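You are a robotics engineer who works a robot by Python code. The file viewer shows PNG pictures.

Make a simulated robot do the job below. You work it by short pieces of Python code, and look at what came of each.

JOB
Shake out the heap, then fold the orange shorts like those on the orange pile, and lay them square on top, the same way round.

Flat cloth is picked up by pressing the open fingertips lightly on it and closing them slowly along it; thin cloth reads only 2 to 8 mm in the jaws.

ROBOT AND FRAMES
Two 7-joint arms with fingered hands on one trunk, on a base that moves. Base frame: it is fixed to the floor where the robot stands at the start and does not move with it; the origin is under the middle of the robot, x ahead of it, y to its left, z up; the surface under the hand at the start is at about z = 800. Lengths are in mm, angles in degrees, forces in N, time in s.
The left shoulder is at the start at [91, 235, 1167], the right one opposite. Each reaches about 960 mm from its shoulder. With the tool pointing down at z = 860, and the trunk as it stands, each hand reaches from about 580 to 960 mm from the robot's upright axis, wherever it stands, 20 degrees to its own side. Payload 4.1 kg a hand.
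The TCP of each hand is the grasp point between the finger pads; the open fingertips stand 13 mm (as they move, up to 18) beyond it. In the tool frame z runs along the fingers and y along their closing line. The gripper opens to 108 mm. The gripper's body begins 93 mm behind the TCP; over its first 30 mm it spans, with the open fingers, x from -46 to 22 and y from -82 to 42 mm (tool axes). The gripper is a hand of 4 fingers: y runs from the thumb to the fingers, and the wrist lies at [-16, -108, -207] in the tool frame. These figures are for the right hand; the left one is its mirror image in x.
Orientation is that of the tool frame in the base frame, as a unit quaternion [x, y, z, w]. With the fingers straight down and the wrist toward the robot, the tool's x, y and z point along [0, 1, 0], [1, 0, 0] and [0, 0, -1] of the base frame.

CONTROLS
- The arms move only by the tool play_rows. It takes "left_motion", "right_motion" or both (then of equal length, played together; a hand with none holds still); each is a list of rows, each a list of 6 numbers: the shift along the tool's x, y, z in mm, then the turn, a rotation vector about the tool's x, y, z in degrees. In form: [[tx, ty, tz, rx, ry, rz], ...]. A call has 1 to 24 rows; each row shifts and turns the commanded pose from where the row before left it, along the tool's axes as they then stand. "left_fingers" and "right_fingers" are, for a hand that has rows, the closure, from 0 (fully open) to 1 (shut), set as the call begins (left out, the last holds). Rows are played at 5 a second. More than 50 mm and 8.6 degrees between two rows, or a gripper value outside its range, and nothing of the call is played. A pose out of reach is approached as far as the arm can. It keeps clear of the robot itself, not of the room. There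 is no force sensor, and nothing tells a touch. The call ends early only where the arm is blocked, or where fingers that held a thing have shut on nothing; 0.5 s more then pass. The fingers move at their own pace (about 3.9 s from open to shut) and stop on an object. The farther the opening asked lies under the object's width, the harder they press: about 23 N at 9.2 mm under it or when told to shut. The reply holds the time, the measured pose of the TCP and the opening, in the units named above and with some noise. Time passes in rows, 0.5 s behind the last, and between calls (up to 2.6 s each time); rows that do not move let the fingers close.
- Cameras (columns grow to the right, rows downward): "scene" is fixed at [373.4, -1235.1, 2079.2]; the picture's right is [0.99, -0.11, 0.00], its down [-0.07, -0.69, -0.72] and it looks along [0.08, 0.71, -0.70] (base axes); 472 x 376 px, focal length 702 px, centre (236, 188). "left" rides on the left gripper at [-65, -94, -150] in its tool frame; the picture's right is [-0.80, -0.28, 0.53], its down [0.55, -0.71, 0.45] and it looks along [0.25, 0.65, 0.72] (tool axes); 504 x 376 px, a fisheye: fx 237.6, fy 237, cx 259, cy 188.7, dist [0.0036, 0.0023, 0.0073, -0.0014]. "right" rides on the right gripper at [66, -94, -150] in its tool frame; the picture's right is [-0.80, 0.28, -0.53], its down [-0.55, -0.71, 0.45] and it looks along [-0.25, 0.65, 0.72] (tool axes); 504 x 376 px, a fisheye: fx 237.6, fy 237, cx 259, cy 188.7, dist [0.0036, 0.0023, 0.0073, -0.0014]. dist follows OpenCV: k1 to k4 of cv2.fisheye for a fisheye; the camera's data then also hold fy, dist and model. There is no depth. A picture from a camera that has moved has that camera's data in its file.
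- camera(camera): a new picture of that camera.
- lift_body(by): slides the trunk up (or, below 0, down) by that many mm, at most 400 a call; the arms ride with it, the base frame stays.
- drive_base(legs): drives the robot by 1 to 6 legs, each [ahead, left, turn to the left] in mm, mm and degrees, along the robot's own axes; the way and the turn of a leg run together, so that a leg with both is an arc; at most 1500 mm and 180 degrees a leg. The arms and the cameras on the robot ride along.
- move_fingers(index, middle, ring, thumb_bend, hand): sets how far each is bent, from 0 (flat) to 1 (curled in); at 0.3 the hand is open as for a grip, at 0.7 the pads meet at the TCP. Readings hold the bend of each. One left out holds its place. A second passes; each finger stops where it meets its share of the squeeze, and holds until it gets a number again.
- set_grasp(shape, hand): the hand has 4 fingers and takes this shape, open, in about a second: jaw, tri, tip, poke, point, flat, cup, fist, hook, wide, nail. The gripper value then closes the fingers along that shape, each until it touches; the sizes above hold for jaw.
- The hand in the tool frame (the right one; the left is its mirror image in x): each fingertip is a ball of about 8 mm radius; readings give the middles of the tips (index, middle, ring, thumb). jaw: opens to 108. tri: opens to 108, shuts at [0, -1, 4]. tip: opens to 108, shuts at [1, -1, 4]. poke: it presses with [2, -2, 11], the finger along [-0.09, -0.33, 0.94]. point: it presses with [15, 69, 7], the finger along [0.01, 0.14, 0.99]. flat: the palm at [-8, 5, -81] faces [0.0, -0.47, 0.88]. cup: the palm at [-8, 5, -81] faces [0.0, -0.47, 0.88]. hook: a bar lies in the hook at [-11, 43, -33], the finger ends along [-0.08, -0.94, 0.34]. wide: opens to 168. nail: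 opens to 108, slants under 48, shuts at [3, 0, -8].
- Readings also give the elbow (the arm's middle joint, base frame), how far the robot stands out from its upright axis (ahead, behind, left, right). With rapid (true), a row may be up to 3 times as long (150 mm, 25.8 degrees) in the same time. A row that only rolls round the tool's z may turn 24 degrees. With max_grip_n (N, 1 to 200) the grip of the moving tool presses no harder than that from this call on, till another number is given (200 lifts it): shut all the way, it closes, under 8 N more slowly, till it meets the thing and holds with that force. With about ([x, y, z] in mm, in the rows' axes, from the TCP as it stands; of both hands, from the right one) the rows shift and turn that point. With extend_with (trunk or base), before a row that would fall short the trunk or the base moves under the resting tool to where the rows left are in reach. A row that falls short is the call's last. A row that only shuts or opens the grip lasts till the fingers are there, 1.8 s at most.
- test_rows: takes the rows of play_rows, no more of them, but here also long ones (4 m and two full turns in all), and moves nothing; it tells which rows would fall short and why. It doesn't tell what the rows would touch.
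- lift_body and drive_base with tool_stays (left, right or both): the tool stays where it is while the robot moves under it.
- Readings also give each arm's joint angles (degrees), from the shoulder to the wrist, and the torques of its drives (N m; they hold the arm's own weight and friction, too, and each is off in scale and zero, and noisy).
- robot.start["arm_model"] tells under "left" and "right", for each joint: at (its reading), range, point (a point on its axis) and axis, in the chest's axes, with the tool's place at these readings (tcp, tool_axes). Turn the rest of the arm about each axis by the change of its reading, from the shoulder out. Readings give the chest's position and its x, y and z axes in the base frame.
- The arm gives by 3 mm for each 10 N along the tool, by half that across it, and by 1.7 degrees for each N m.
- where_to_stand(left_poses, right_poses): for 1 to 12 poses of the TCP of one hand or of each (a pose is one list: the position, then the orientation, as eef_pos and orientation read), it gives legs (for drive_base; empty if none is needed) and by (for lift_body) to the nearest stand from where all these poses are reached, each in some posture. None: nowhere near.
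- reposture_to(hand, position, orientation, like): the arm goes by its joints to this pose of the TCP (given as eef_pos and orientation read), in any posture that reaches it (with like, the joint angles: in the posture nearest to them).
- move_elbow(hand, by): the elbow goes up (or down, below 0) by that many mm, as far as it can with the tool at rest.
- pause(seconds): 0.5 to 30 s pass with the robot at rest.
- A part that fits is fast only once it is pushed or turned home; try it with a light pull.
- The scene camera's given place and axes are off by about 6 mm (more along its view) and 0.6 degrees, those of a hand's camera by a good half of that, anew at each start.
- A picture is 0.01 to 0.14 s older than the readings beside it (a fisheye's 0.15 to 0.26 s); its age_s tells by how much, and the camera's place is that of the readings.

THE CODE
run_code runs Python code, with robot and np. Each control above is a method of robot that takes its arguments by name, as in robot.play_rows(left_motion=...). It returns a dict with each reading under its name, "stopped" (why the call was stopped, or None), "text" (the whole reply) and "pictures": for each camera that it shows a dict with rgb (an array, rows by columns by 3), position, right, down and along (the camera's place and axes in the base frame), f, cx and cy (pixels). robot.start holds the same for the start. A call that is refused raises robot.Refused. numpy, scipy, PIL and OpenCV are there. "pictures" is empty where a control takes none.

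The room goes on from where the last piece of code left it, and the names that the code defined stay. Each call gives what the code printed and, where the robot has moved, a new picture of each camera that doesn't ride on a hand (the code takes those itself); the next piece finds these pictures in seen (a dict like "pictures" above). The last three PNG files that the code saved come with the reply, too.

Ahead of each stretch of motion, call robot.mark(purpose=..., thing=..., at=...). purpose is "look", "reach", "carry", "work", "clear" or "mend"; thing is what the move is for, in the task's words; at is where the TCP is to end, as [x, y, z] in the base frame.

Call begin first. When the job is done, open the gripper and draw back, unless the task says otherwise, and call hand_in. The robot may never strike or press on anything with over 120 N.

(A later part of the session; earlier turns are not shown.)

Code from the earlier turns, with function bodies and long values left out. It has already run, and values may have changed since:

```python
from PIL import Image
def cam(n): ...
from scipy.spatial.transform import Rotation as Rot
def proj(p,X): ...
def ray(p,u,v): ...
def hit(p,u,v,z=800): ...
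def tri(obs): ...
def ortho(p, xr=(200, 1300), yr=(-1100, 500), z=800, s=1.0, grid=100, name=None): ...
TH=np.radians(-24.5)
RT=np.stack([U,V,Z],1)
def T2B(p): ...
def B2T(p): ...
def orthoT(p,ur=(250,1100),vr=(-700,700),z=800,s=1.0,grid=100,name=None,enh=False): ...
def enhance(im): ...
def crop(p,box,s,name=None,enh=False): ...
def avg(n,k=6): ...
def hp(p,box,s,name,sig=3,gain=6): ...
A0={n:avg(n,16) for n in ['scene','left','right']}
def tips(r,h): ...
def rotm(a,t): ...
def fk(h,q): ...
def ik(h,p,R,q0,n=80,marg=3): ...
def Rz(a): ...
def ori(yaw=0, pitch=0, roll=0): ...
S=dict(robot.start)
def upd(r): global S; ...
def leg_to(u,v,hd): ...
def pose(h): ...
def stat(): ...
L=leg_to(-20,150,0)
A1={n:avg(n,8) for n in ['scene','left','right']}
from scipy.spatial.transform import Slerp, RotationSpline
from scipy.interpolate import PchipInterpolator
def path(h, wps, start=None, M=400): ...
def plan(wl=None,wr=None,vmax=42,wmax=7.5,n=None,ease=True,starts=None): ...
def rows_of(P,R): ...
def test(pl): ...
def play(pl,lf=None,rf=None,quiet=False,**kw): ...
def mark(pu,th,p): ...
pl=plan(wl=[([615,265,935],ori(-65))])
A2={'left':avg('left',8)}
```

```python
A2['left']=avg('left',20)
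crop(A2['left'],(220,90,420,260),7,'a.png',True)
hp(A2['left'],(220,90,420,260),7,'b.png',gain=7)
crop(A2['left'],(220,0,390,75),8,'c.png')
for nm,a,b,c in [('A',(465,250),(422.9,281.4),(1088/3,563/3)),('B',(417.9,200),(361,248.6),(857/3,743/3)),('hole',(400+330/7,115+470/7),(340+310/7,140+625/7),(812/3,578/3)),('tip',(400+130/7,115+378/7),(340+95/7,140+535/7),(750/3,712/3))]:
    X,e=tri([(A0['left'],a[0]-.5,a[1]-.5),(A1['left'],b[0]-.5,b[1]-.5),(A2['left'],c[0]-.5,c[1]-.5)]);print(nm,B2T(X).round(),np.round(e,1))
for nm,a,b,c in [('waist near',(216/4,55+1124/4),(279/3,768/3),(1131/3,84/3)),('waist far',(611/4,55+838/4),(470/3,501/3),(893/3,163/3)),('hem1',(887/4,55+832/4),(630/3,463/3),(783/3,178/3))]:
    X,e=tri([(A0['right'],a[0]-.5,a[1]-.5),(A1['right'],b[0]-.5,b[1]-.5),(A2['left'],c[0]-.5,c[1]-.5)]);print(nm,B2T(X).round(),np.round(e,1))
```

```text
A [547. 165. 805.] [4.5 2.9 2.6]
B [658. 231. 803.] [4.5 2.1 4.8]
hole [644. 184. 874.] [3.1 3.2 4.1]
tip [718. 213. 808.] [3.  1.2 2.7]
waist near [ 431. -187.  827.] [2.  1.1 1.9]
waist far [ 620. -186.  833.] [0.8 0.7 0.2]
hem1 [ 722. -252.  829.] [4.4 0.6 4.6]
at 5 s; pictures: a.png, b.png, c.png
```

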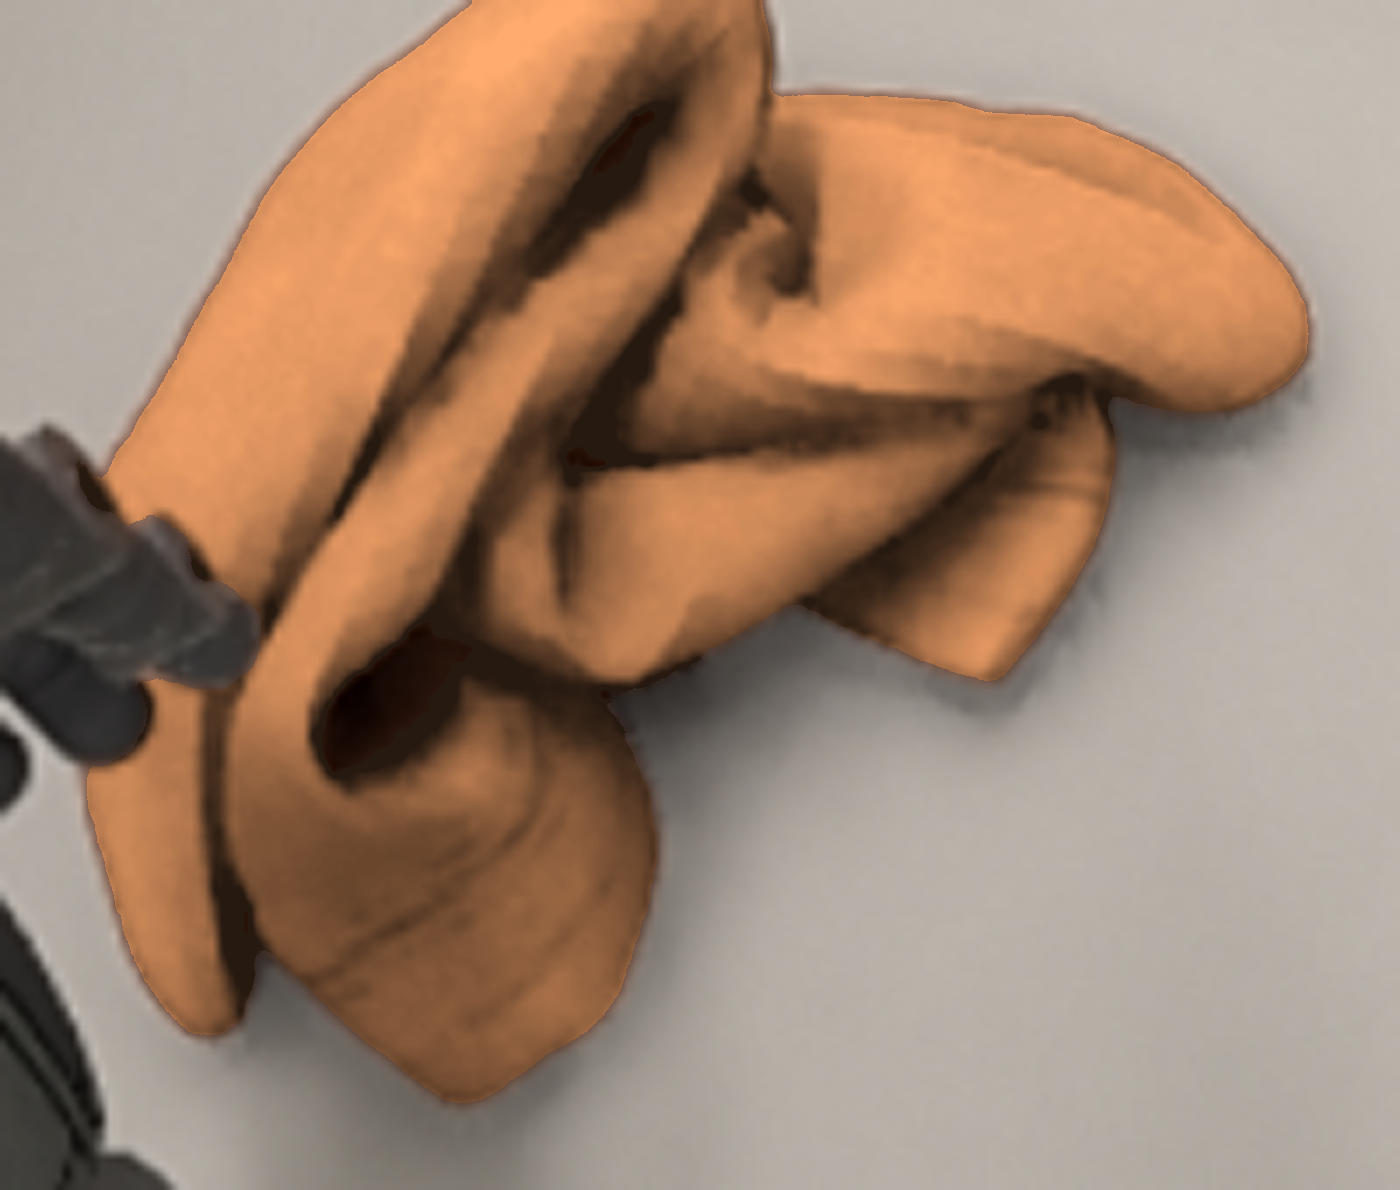

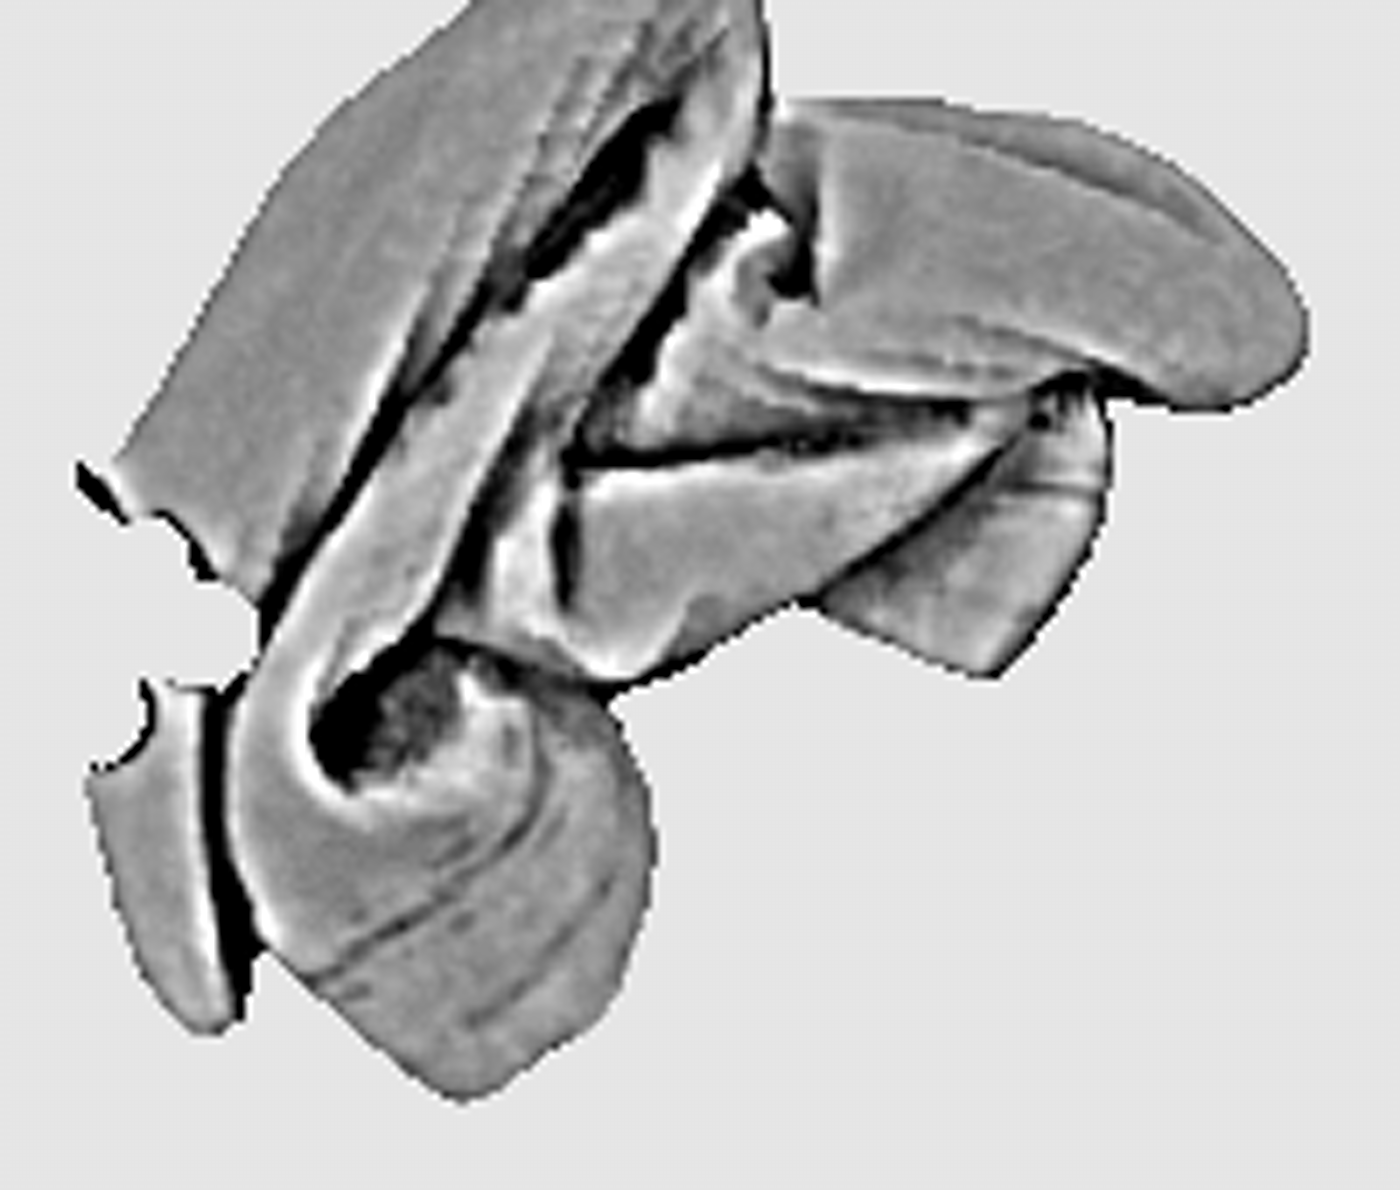

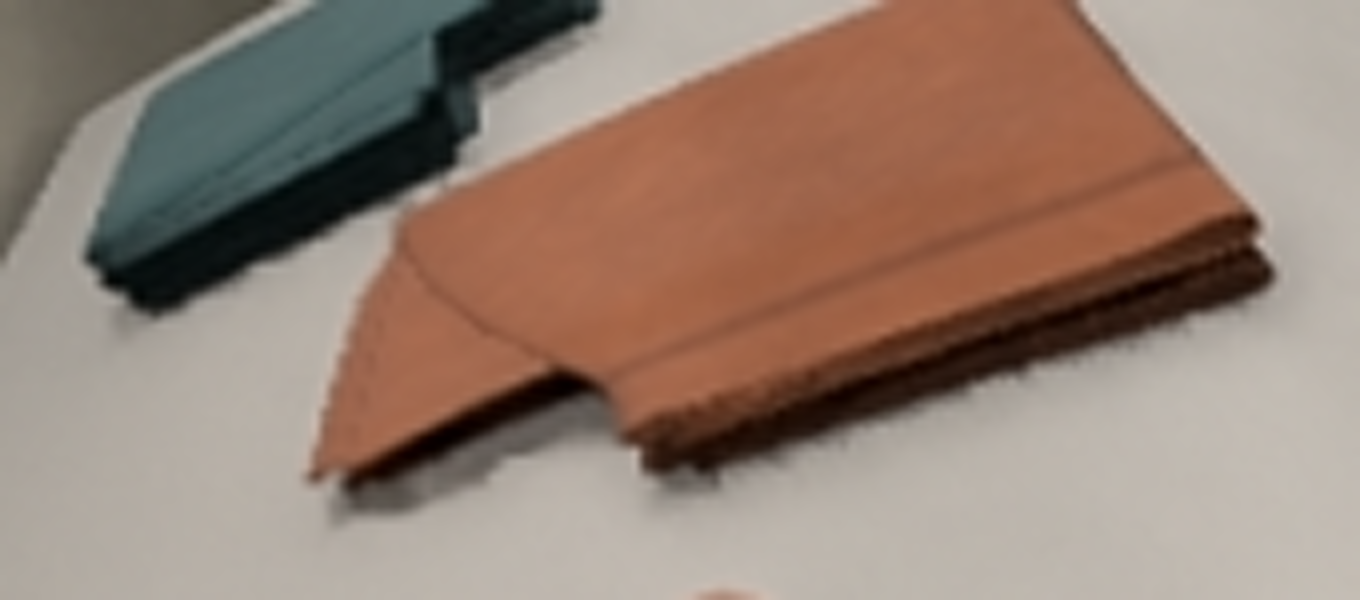

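```python
ims=[orthoT(A[ 'left'],ur=(440,740),vr=(60,280),z=805,s=2.6,grid=20,enh=True) for A in (A0,A1,A2)]
W=Image.new('RGB',(sum(i.width for i in ims),ims[0].height))
x=0
for i in ims:W.paste(i,(x,0));x+=i.width
W.save('a.png')
X,e=tri([(A0['left'],400+410/7,115+655/7),(A1['left'],340+440/7,140+750/7),(A2['left'],220+625/7,90+680/7)]);print(B2T(X),e)
for A in(A0,A1,A2):print(B2T(A['left']['position']))
```

```text
[608.84261505 168.67606228 840.03598121] [4.155304091543512, 2.526094211014321, 2.88782274746494]
[ 473.12173017  283.52897284 1229.8       ]
[ 528.73294558  219.85768637 1230.1       ]
[ 515.88947782  320.38273467 1085.7       ]
at 5 s; pictures: a.png
```

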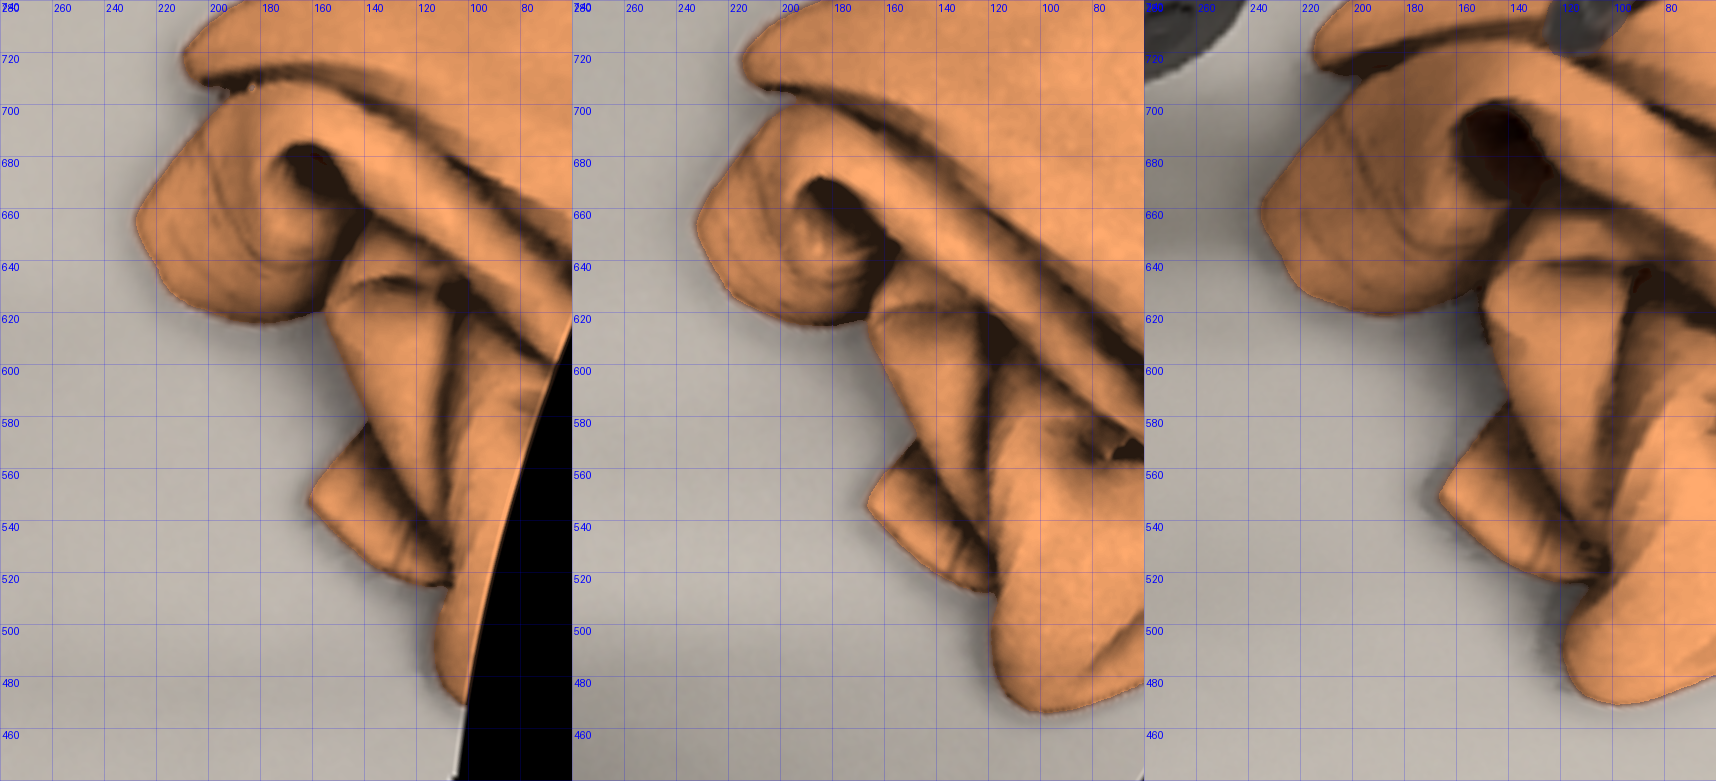

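```python
def tipsT(h): return B2T(tips(S,h))
pl=plan(wl=[([648,222,890],ori(-5)),([650,208,826],ori(3))],vmax=30);test(pl)
mark('reach','waistband corner of the orange shorts',[650,208,816])
play(pl,lf=0.39)
print(tipsT('left').round(1),S['left_fingertips'],S['left_joint torques'])
p=avg('left',4);crop(p,(150,60,450,376),4,'a.png')
```

```text
12 rows: every row is in reach
left fingertips at the last pose, as now bent (base frame): [[731.0, -110.0, 823.0], [739.0, -93.0, 823.0], [745.0, -76.0, 826.0], [623.0, -50.0, 825.0]]
t 7.5 stopped None base [-21. 153.] 0.3 chest z 1152.0
left [650.3 207.5 826.1] z [-0. -0. -1.] y [ 1.    0.05 -0.  ] w 65.3 q [52.7, 30.1, -60.7, 104.0, 24.7, -88.4, 76.3] elb [376. 513. 970.]
right [ 482.2 -322.  1046.7] z [-0.  0. -1.] y [ 1.  0. -0.] w 108.0 q [-5.3, 146.7, -33.1, 124.1, 23.1, 5.4, 110.5] elb [  98. -310. 1460.]
[[690.8 199.9 822.7]
 [691.  219.1 821.4]
 [690.3 237.1 825.7]
 [609.2 209.4 823.5]] [[-9.6, 40.0, 3.4], [9.5, 41.2, 4.6], [27.5, 41.5, 0.3], [4.1, -41.0, 2.6]] [23.11, 4.34, 7.85, 2.5, -1.54, 0.39, -0.01]
at 7 s; pictures: scene, a.png
```

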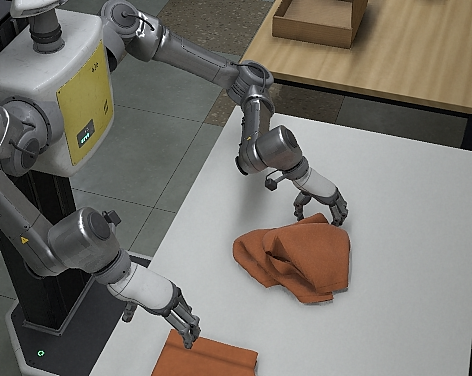

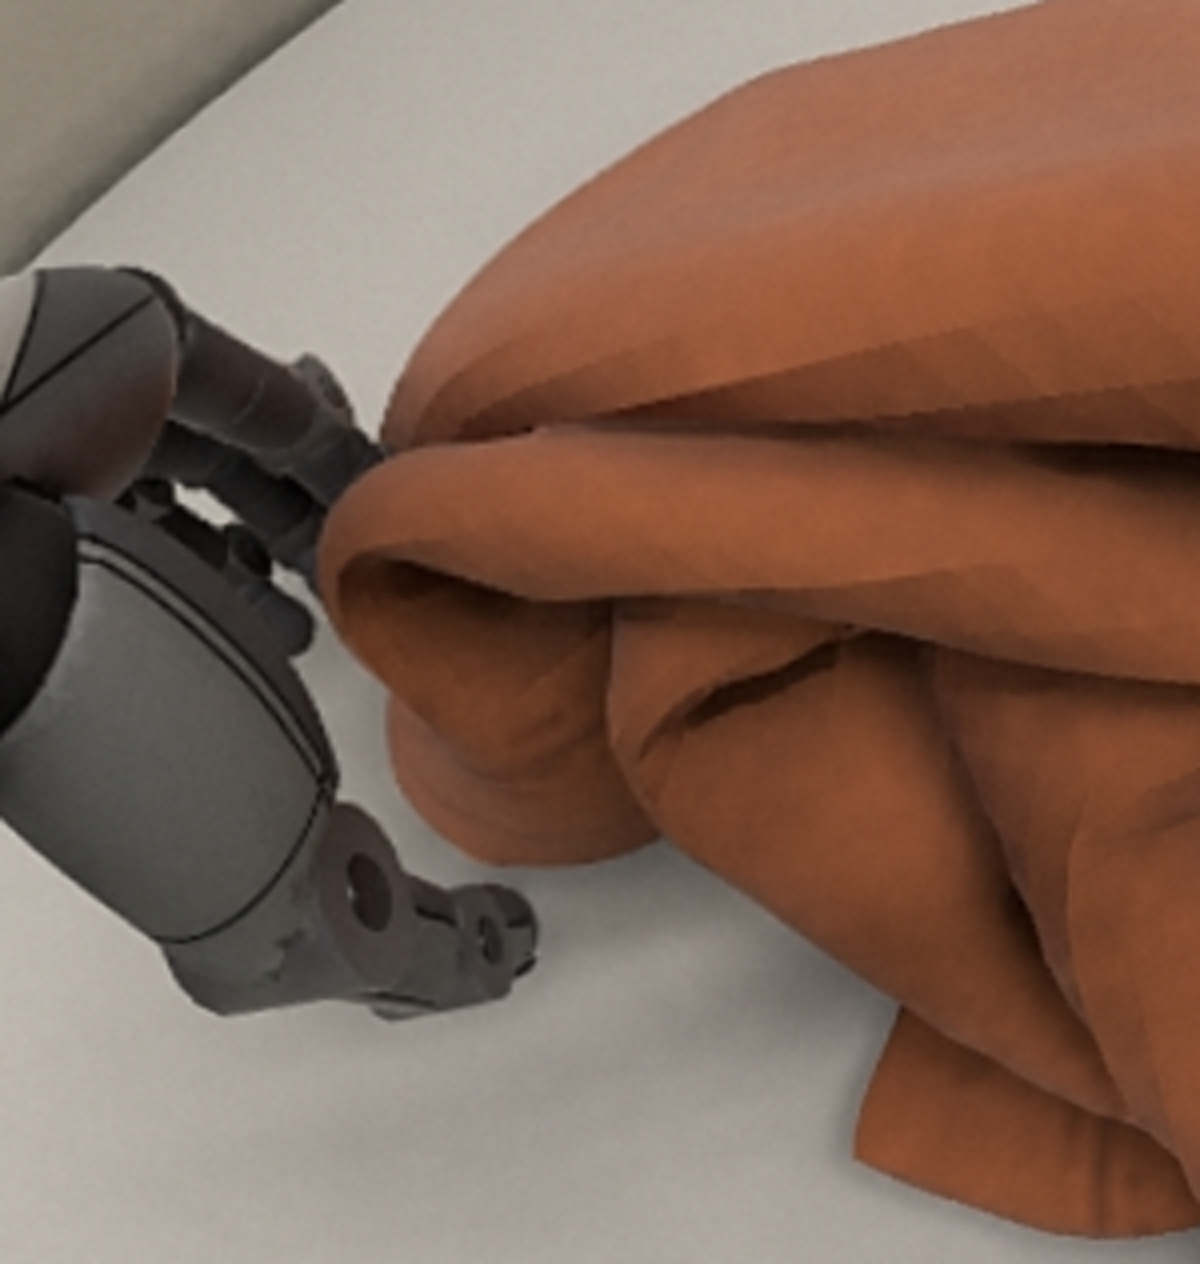

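```python
mark('reach','waistband corner of the orange shorts',[650,208,813])
r=upd(robot.play_rows(left_motion=[[0,0,6,0,0,0],[0,0,4,0,0,0],[0,0,3,0,0,0]]));stat()
print(tipsT('left').round(1),S['left_fingertips'],S['left_joint torques'])
```

```text
t 8.4 stopped None base [-21. 153.] 0.3 chest z 1152.0
left [650.2 207.6 813.4] z [ 0. -0. -1.] y [1.   0.05 0.  ] w 65.6 q [51.8, 29.7, -61.4, 102.9, 23.6, -87.2, 76.2] elb [373. 512. 964.]
right [ 482.1 -322.1 1046.6] z [-0.  0. -1.] y [ 1.  0. -0.] w 108.0 q [-5.3, 146.7, -33.0, 124.1, 23.1, 5.4, 110.5] elb [  98. -310. 1460.]
[[691.9 200.7 809.5]
 [690.9 219.2 808.8]
 [690.3 237.2 813. ]
 [609.1 209.7 810.8]] [[-9.0, 41.3, 3.9], [9.5, 41.2, 4.6], [27.5, 41.5, 0.3], [4.1, -41.0, 2.6]] [21.26, 4.72, 7.1, 2.08, -1.26, 0.17, -0.04]
at 8 s; pictures: scene
```

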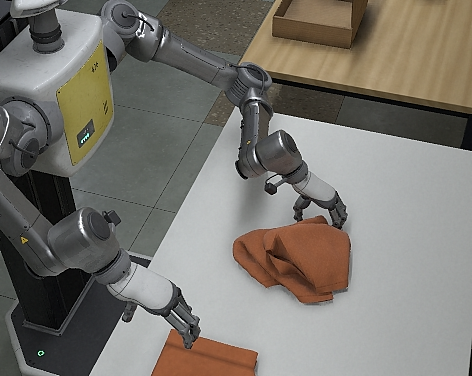

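```python
mark('reach','waistband corner of the orange shorts',[650,208,813])
r=upd(robot.play_rows(left_motion=[[0]*6]*3,left_fingers=1));stat()
print(tipsT('left').round(1),S['left_fingertips'],S['left_joint torques'],S['left_bend'])
p=avg('left',4);crop(p,(150,60,450,376),4,'a.png')
```

```text
t 12.1 stopped None base [-21. 153.] 0.3 chest z 1152.0
left [649.9 207.7 814.9] z [-0. -0. -1.] y [ 1.    0.05 -0.  ] w 0.0 q [51.9, 29.7, -61.2, 103.0, 23.9, -87.4, 76.1] elb [373. 512. 965.]
right [ 481.9 -322.  1046.7] z [-0.  0. -1.] y [ 1.  0. -0.] w 108.0 q [-5.4, 146.7, -33.0, 124.0, 23.1, 5.4, 110.5] elb [ 100. -311. 1460.]
[[654.3 196.9 810.6]
 [654.4 217.  810. ]
 [649.9 235.2 813.7]
 [636.6 206.7 811.6]] [[-11.0, 3.9, 4.3], [9.1, 5.0, 4.9], [27.5, 1.4, 1.1], [-0.3, -13.3, 3.3]] [20.6, 3.42, 6.12, 1.29, -0.83, 0.1, -0.07] [0.7, 0.7, 0.71, 0.66]
at 12 s; pictures: scene, a.png
```

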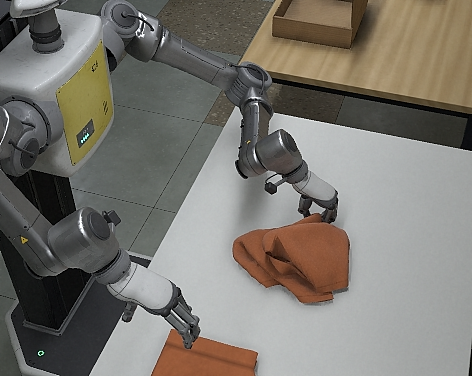

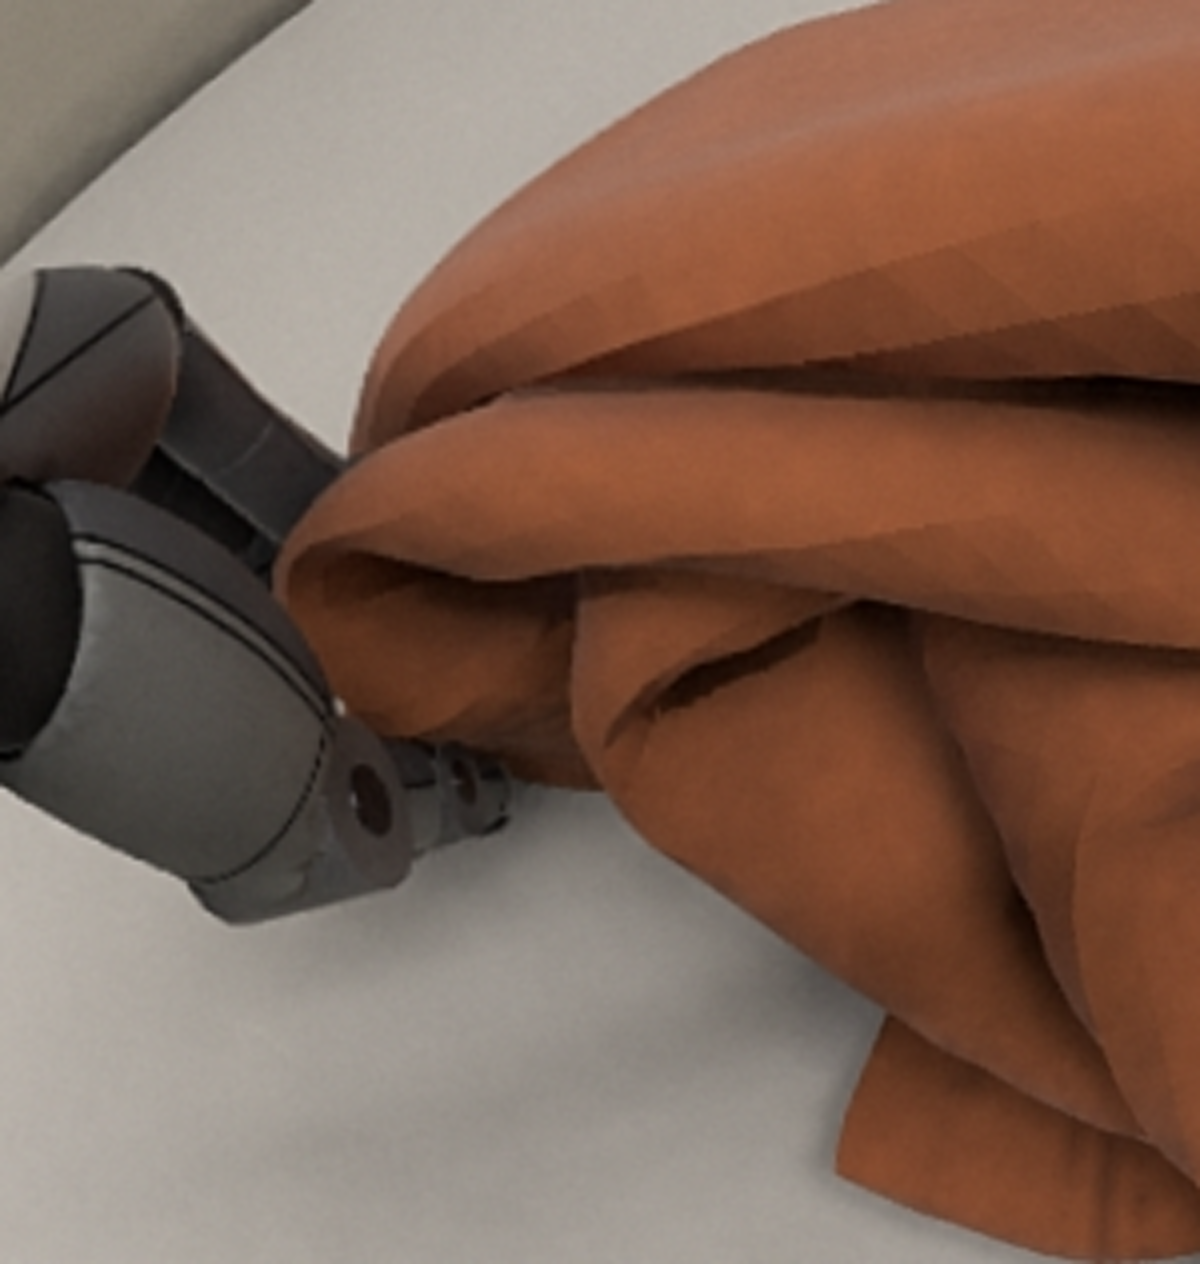

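```python
pl=plan(wl=[([652,212,860],ori(3)),([680,260,980],ori(0,0,-15))],wr=[([480,-240,1040],ori(5)),([475,-30,1000],ori(25))],vmax=30);test(pl)
mark('work','the heap (lift it by the waistband corner)',[680,260,980])
play(pl)
print(S['left_fingertips'],S['left_joint torques'],S['left_bend'])
def look(k=4,s=2.4,enh=False):
    A={n:avg(n,k) for n in ['scene','left','right']}
    crop(A['left'],(0,0,504,376),s,'a.png',enh);crop(A['right'],(0,0,504,376),s,'b.png',enh);crop(A['scene'],(0,0,472,376),3,'c.png',enh)
    return A
A3=look()
```

```text
11 rows: right hand would fall short: row 6, 7, 8, 9, 10 (row 6: joint 2, 7 at its end (1 is at the shoulder); short by 12.0 mm and 1.0 degrees; another posture of the arm reaches the last pose; with extend_with the robot looks for a place from which the rows are in reach)
left fingertips at the last pose, as now bent (base frame): [[725.0, -56.0, 978.0], [734.0, -39.0, 972.0], [738.0, -21.0, 971.0], [713.0, -39.0, 976.0]]
right fingertips at the last pose, as now bent (base frame): [[480.0, -213.0, 997.0], [481.0, -232.0, 997.0], [481.0, -250.0, 1001.0], [358.0, -230.0, 999.0]]
t 14.6 stopped None base [-21. 153.] 0.3 chest z 1152.2
left [657.4 225.3 903.5] z [ 0.  -0.1 -1. ] y [ 1.    0.04 -0.  ] w 0.0 q [55.0, 34.4, -52.3, 109.6, 32.9, -90.2, 73.6] elb [383. 537. 999.]
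right [ 476.9 -170.5 1031.4] z [ 0.    0.01 -1.  ] y [0.98 0.21 0.  ] w 108.0 q [-13.3, 147.1, -10.5, 124.7, -36.8, 6.4, 173.1] elb [ 134. -302. 1458.]
[[-9.8, 6.7, 5.9], [14.6, 3.5, 4.6], [26.9, -1.2, 0.0], [-1.6, -11.3, 2.5]] [23.81, 5.2, 7.93, 2.01, -1.62, 0.38, -0.06] [0.67, 0.71, 0.72, 0.69]
at 15 s; pictures: scene, a.png, b.png, c.png
```

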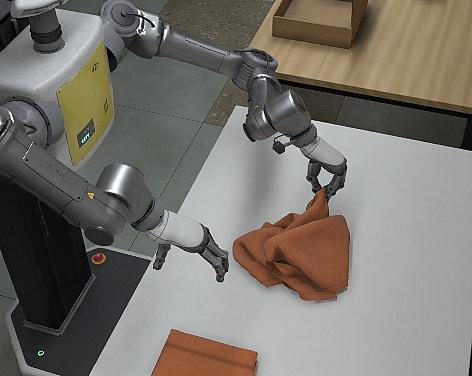

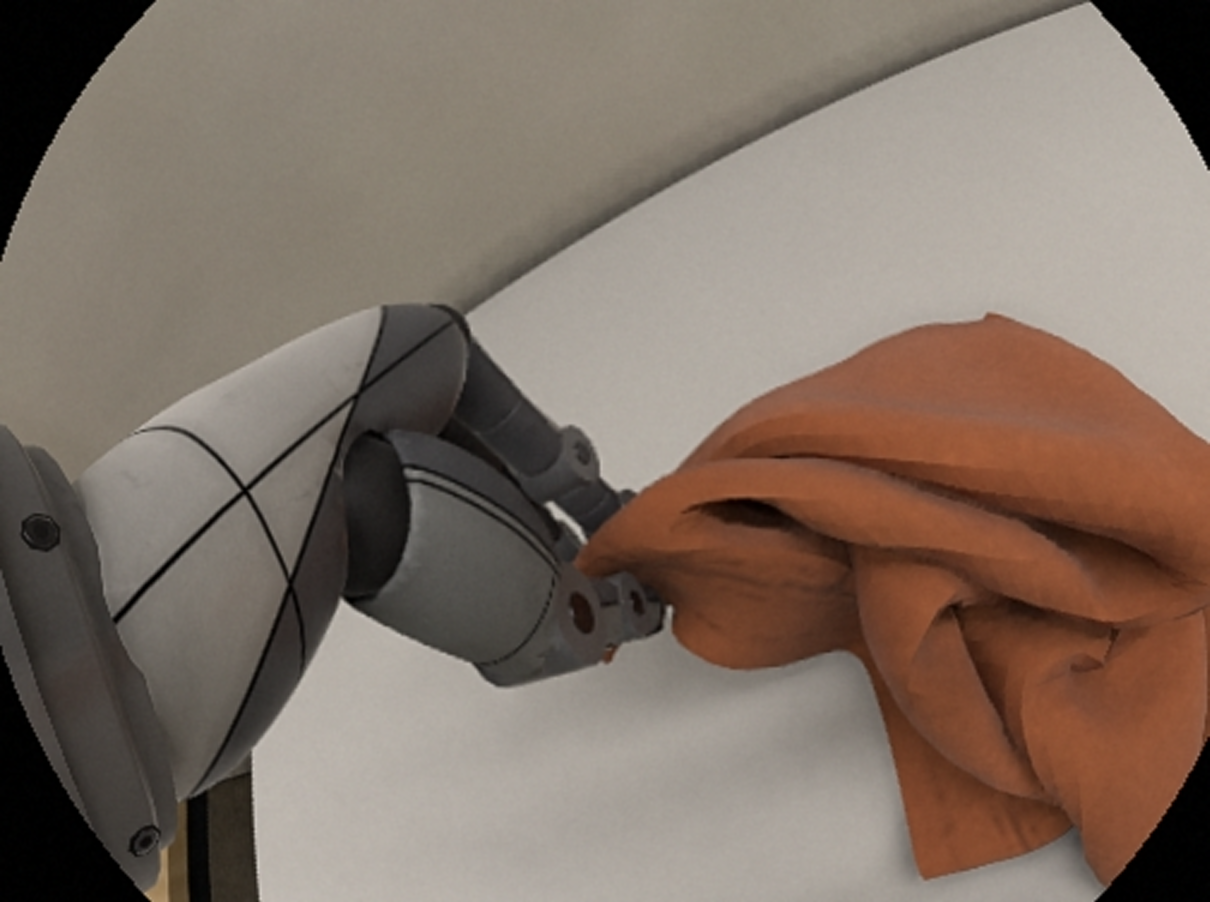

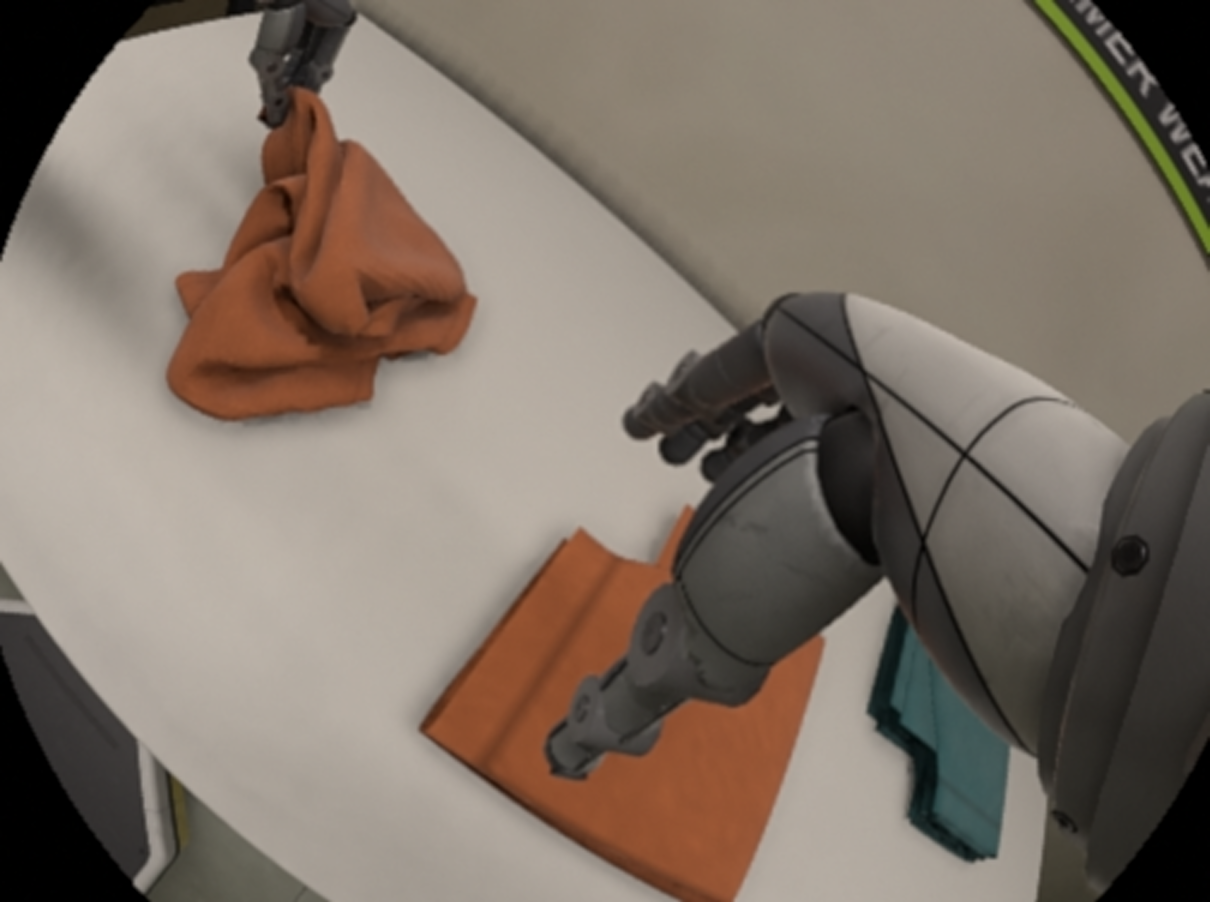

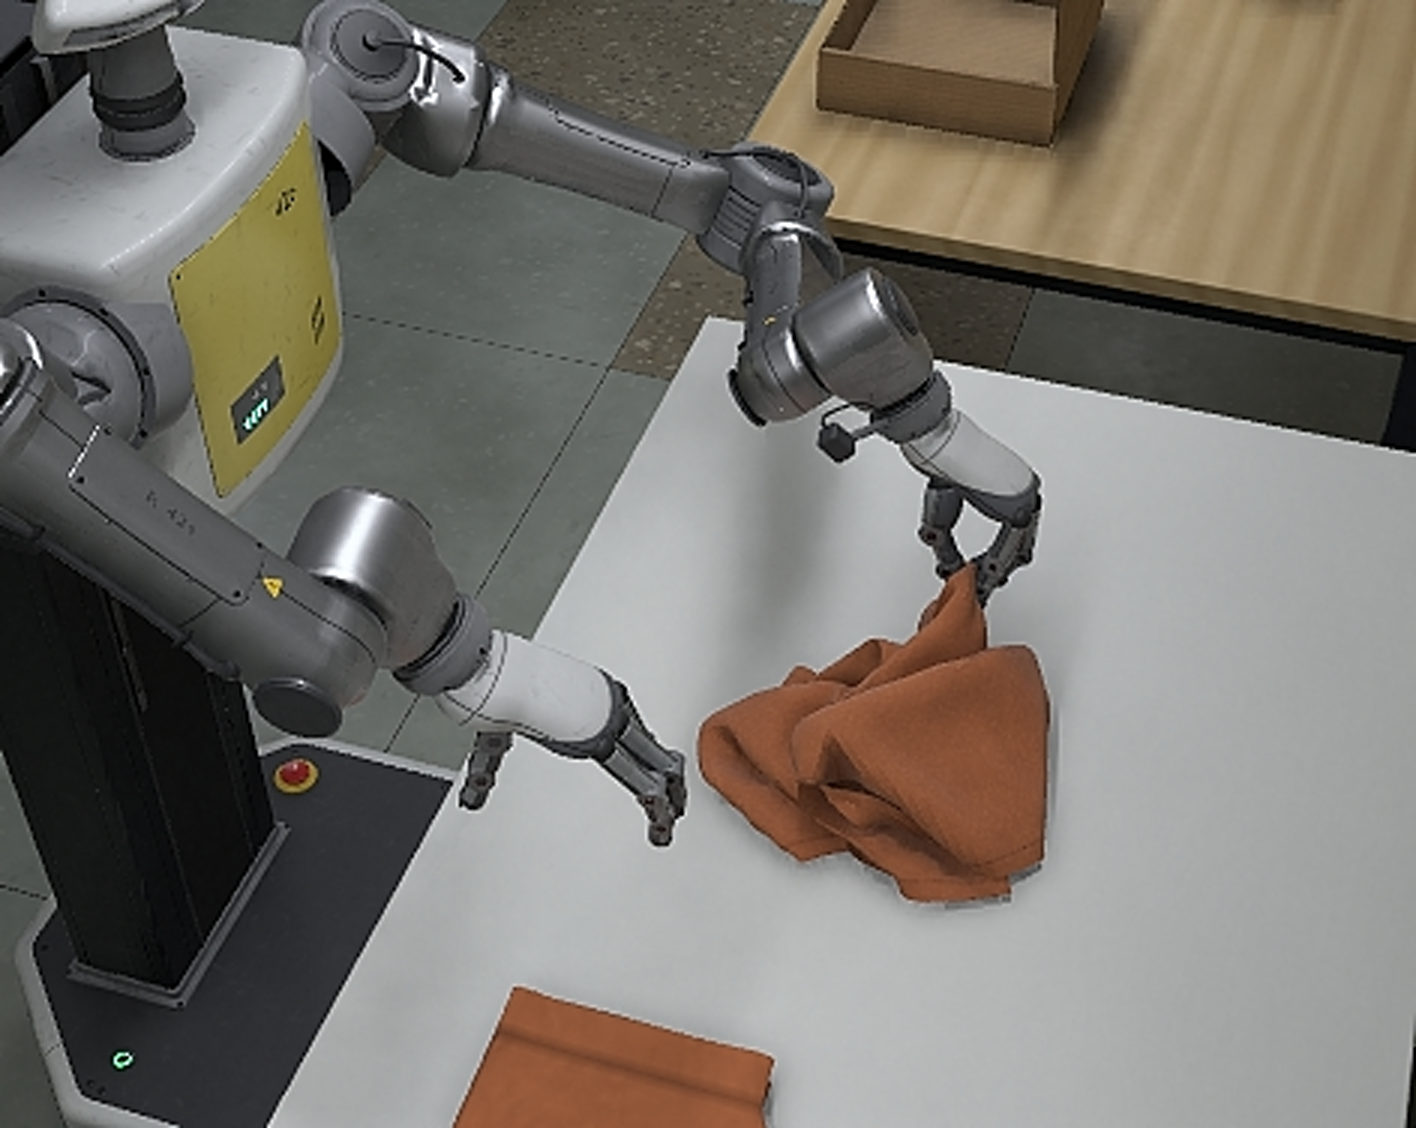

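```python
orthoT(A3['left'],ur=(440,740),vr=(20,280),z=804,s=3.5,grid=20,enh=True,name='a.png')
X,e=tri([(A3['left'],925/2.4-.5,879/2.4-.5),(A3['right'],177/2.4-.5,275/2.4-.5)]);print(B2T(X),e)
def chest():
    return np.array(S['chest position']),np.array(S['chest axes']).T
def ikT(h,p,R,q0,ch=None,**k):
    c,C=ch or chest()
    q,e,pts=ik(h,C.T@(T2B(p)-c),C.T@RT@R,q0,**k);return q,e,B2T(pts@C.T+c)
for seed in ([55,34,52,110,-33,-90,-74],[55,34,52,110,33,90,74],[55,34,-52,110,33,-90,74],[55,34,52,110,147,90,106]):
    q,e,pts=ikT('right',[530,120,900],ori(20),seed);print(q.round(),round(e,1),pts[3].round())
```

```text
[524.13405195 178.90870331 829.55129691] [2.298839288792099, 2.2988392887920996]
[ 71.  48. -80. 132.  38. -78.  85.] 0.0 [ 401. -272. 1112.]
[ 27. -20.  10. 126. 161. 111. 151.] 78.1 [227.  57. 838.]
[ 73.  49. -83. 132.  38. -76.  86.] 0.0 [ 403. -272. 1127.]
[ 27. -20.  10. 126. 161. 111. 151.] 78.1 [227.  57. 838.]
at 15 s; pictures: a.png
```

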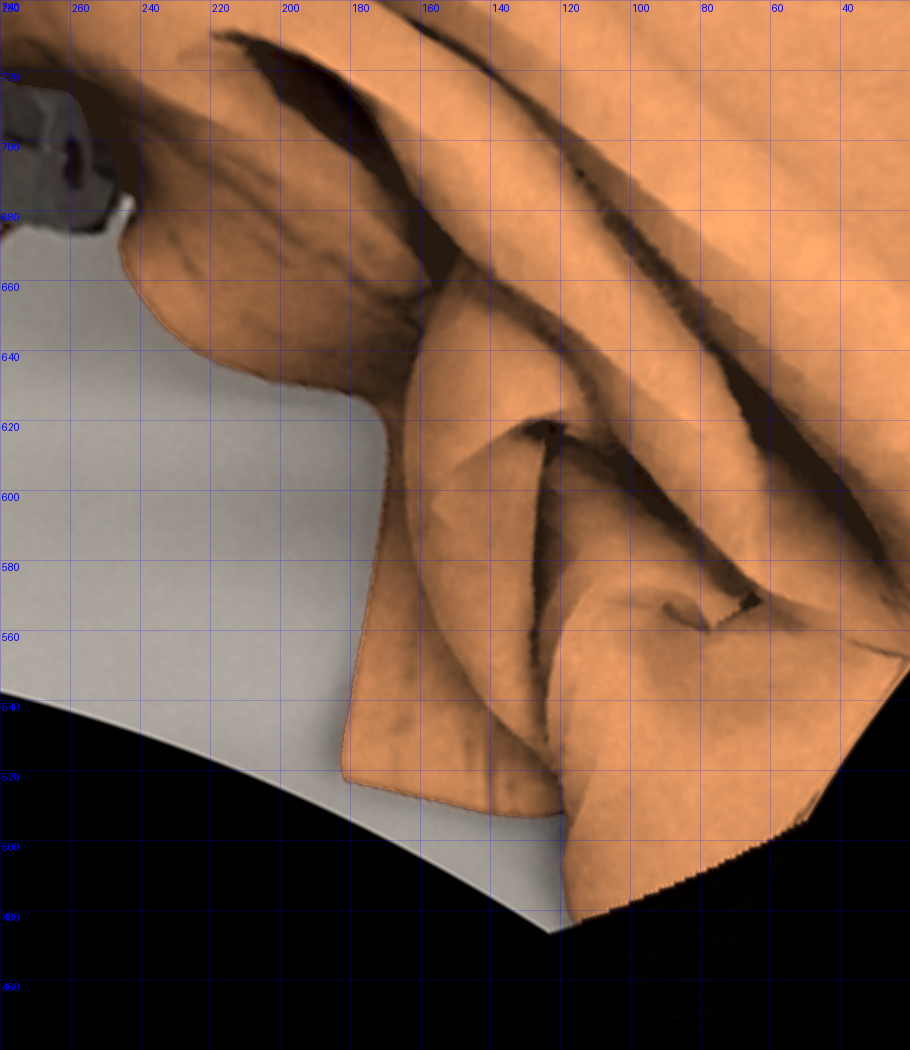

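```python
def quatB(R):return Rot.from_matrix(RT@R).as_quat().tolist()
def ok(pl):
    rows={h+'_motion':rows_of(*pl[h])[:24] for h in pl}
    t=robot.test_rows(**rows)['text'];g=t.startswith('every row')
    if not g:print('TEST:',t[:600])
    return g
tp=[520,-10,1000];tR=ori(30)
q,e,pts=ikT('right',tp,tR,[71,48,-60,132,38,-78,85]);print(q.round(),e,pts[3])
mark('reach','other waistband corner of the orange shorts',tp)
r=upd(robot.reposture_to(hand='right',position=T2B(tp).tolist(),orientation=quatB(tR),like=q.tolist()));stat()
pl=plan(wl=[([690,260,985],ori(0,0,-15))],vmax=30)
if ok(pl):
    mark('work','the heap (lift it by the waistband corner)',[690,260,985]);play(pl)
A4=look()
```

```text
[ 52.  63. -40. 139.  61. -82.  51.] 0.3325150016091046 [ 308.32434904 -373.94575463 1087.38749091]
t 18.1 stopped None base [-21. 153.] 0.3 chest z 1151.5
left [657.3 224.9 902.8] z [-0.  -0.1 -1. ] y [ 1.    0.04 -0.  ] w 0.0 q [55.3, 34.7, -52.7, 109.9, 33.2, -90.1, 74.1] elb [ 383.  538. 1000.]
right [519.8  -9.6 999.8] z [-0. -0. -1.] y [ 0.87  0.5  -0.  ] w 108.0 q [52.0, 62.6, -39.4, 140.2, 61.3, -83.1, 51.5] elb [ 309. -374. 1088.]
t 20.3 stopped None base [-21. 153.] 0.3 chest z 1151.5
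left [689.9 259.2 985.7] z [ 0.01 -0.26 -0.96] y [1.   0.   0.01] w 0.0 q [57.2, 40.0, -41.1, 108.5, 44.9, -84.8, 68.1] elb [ 382.  568. 1032.]
right [519.7  -9.5 999.9] z [-0. -0. -1.] y [ 0.87  0.5  -0.  ] w 108.0 q [51.9, 62.7, -39.3, 140.2, 61.3, -83.0, 51.5] elb [ 308. -375. 1088.]
at 21 s; pictures: scene, a.png, b.png, c.png
```

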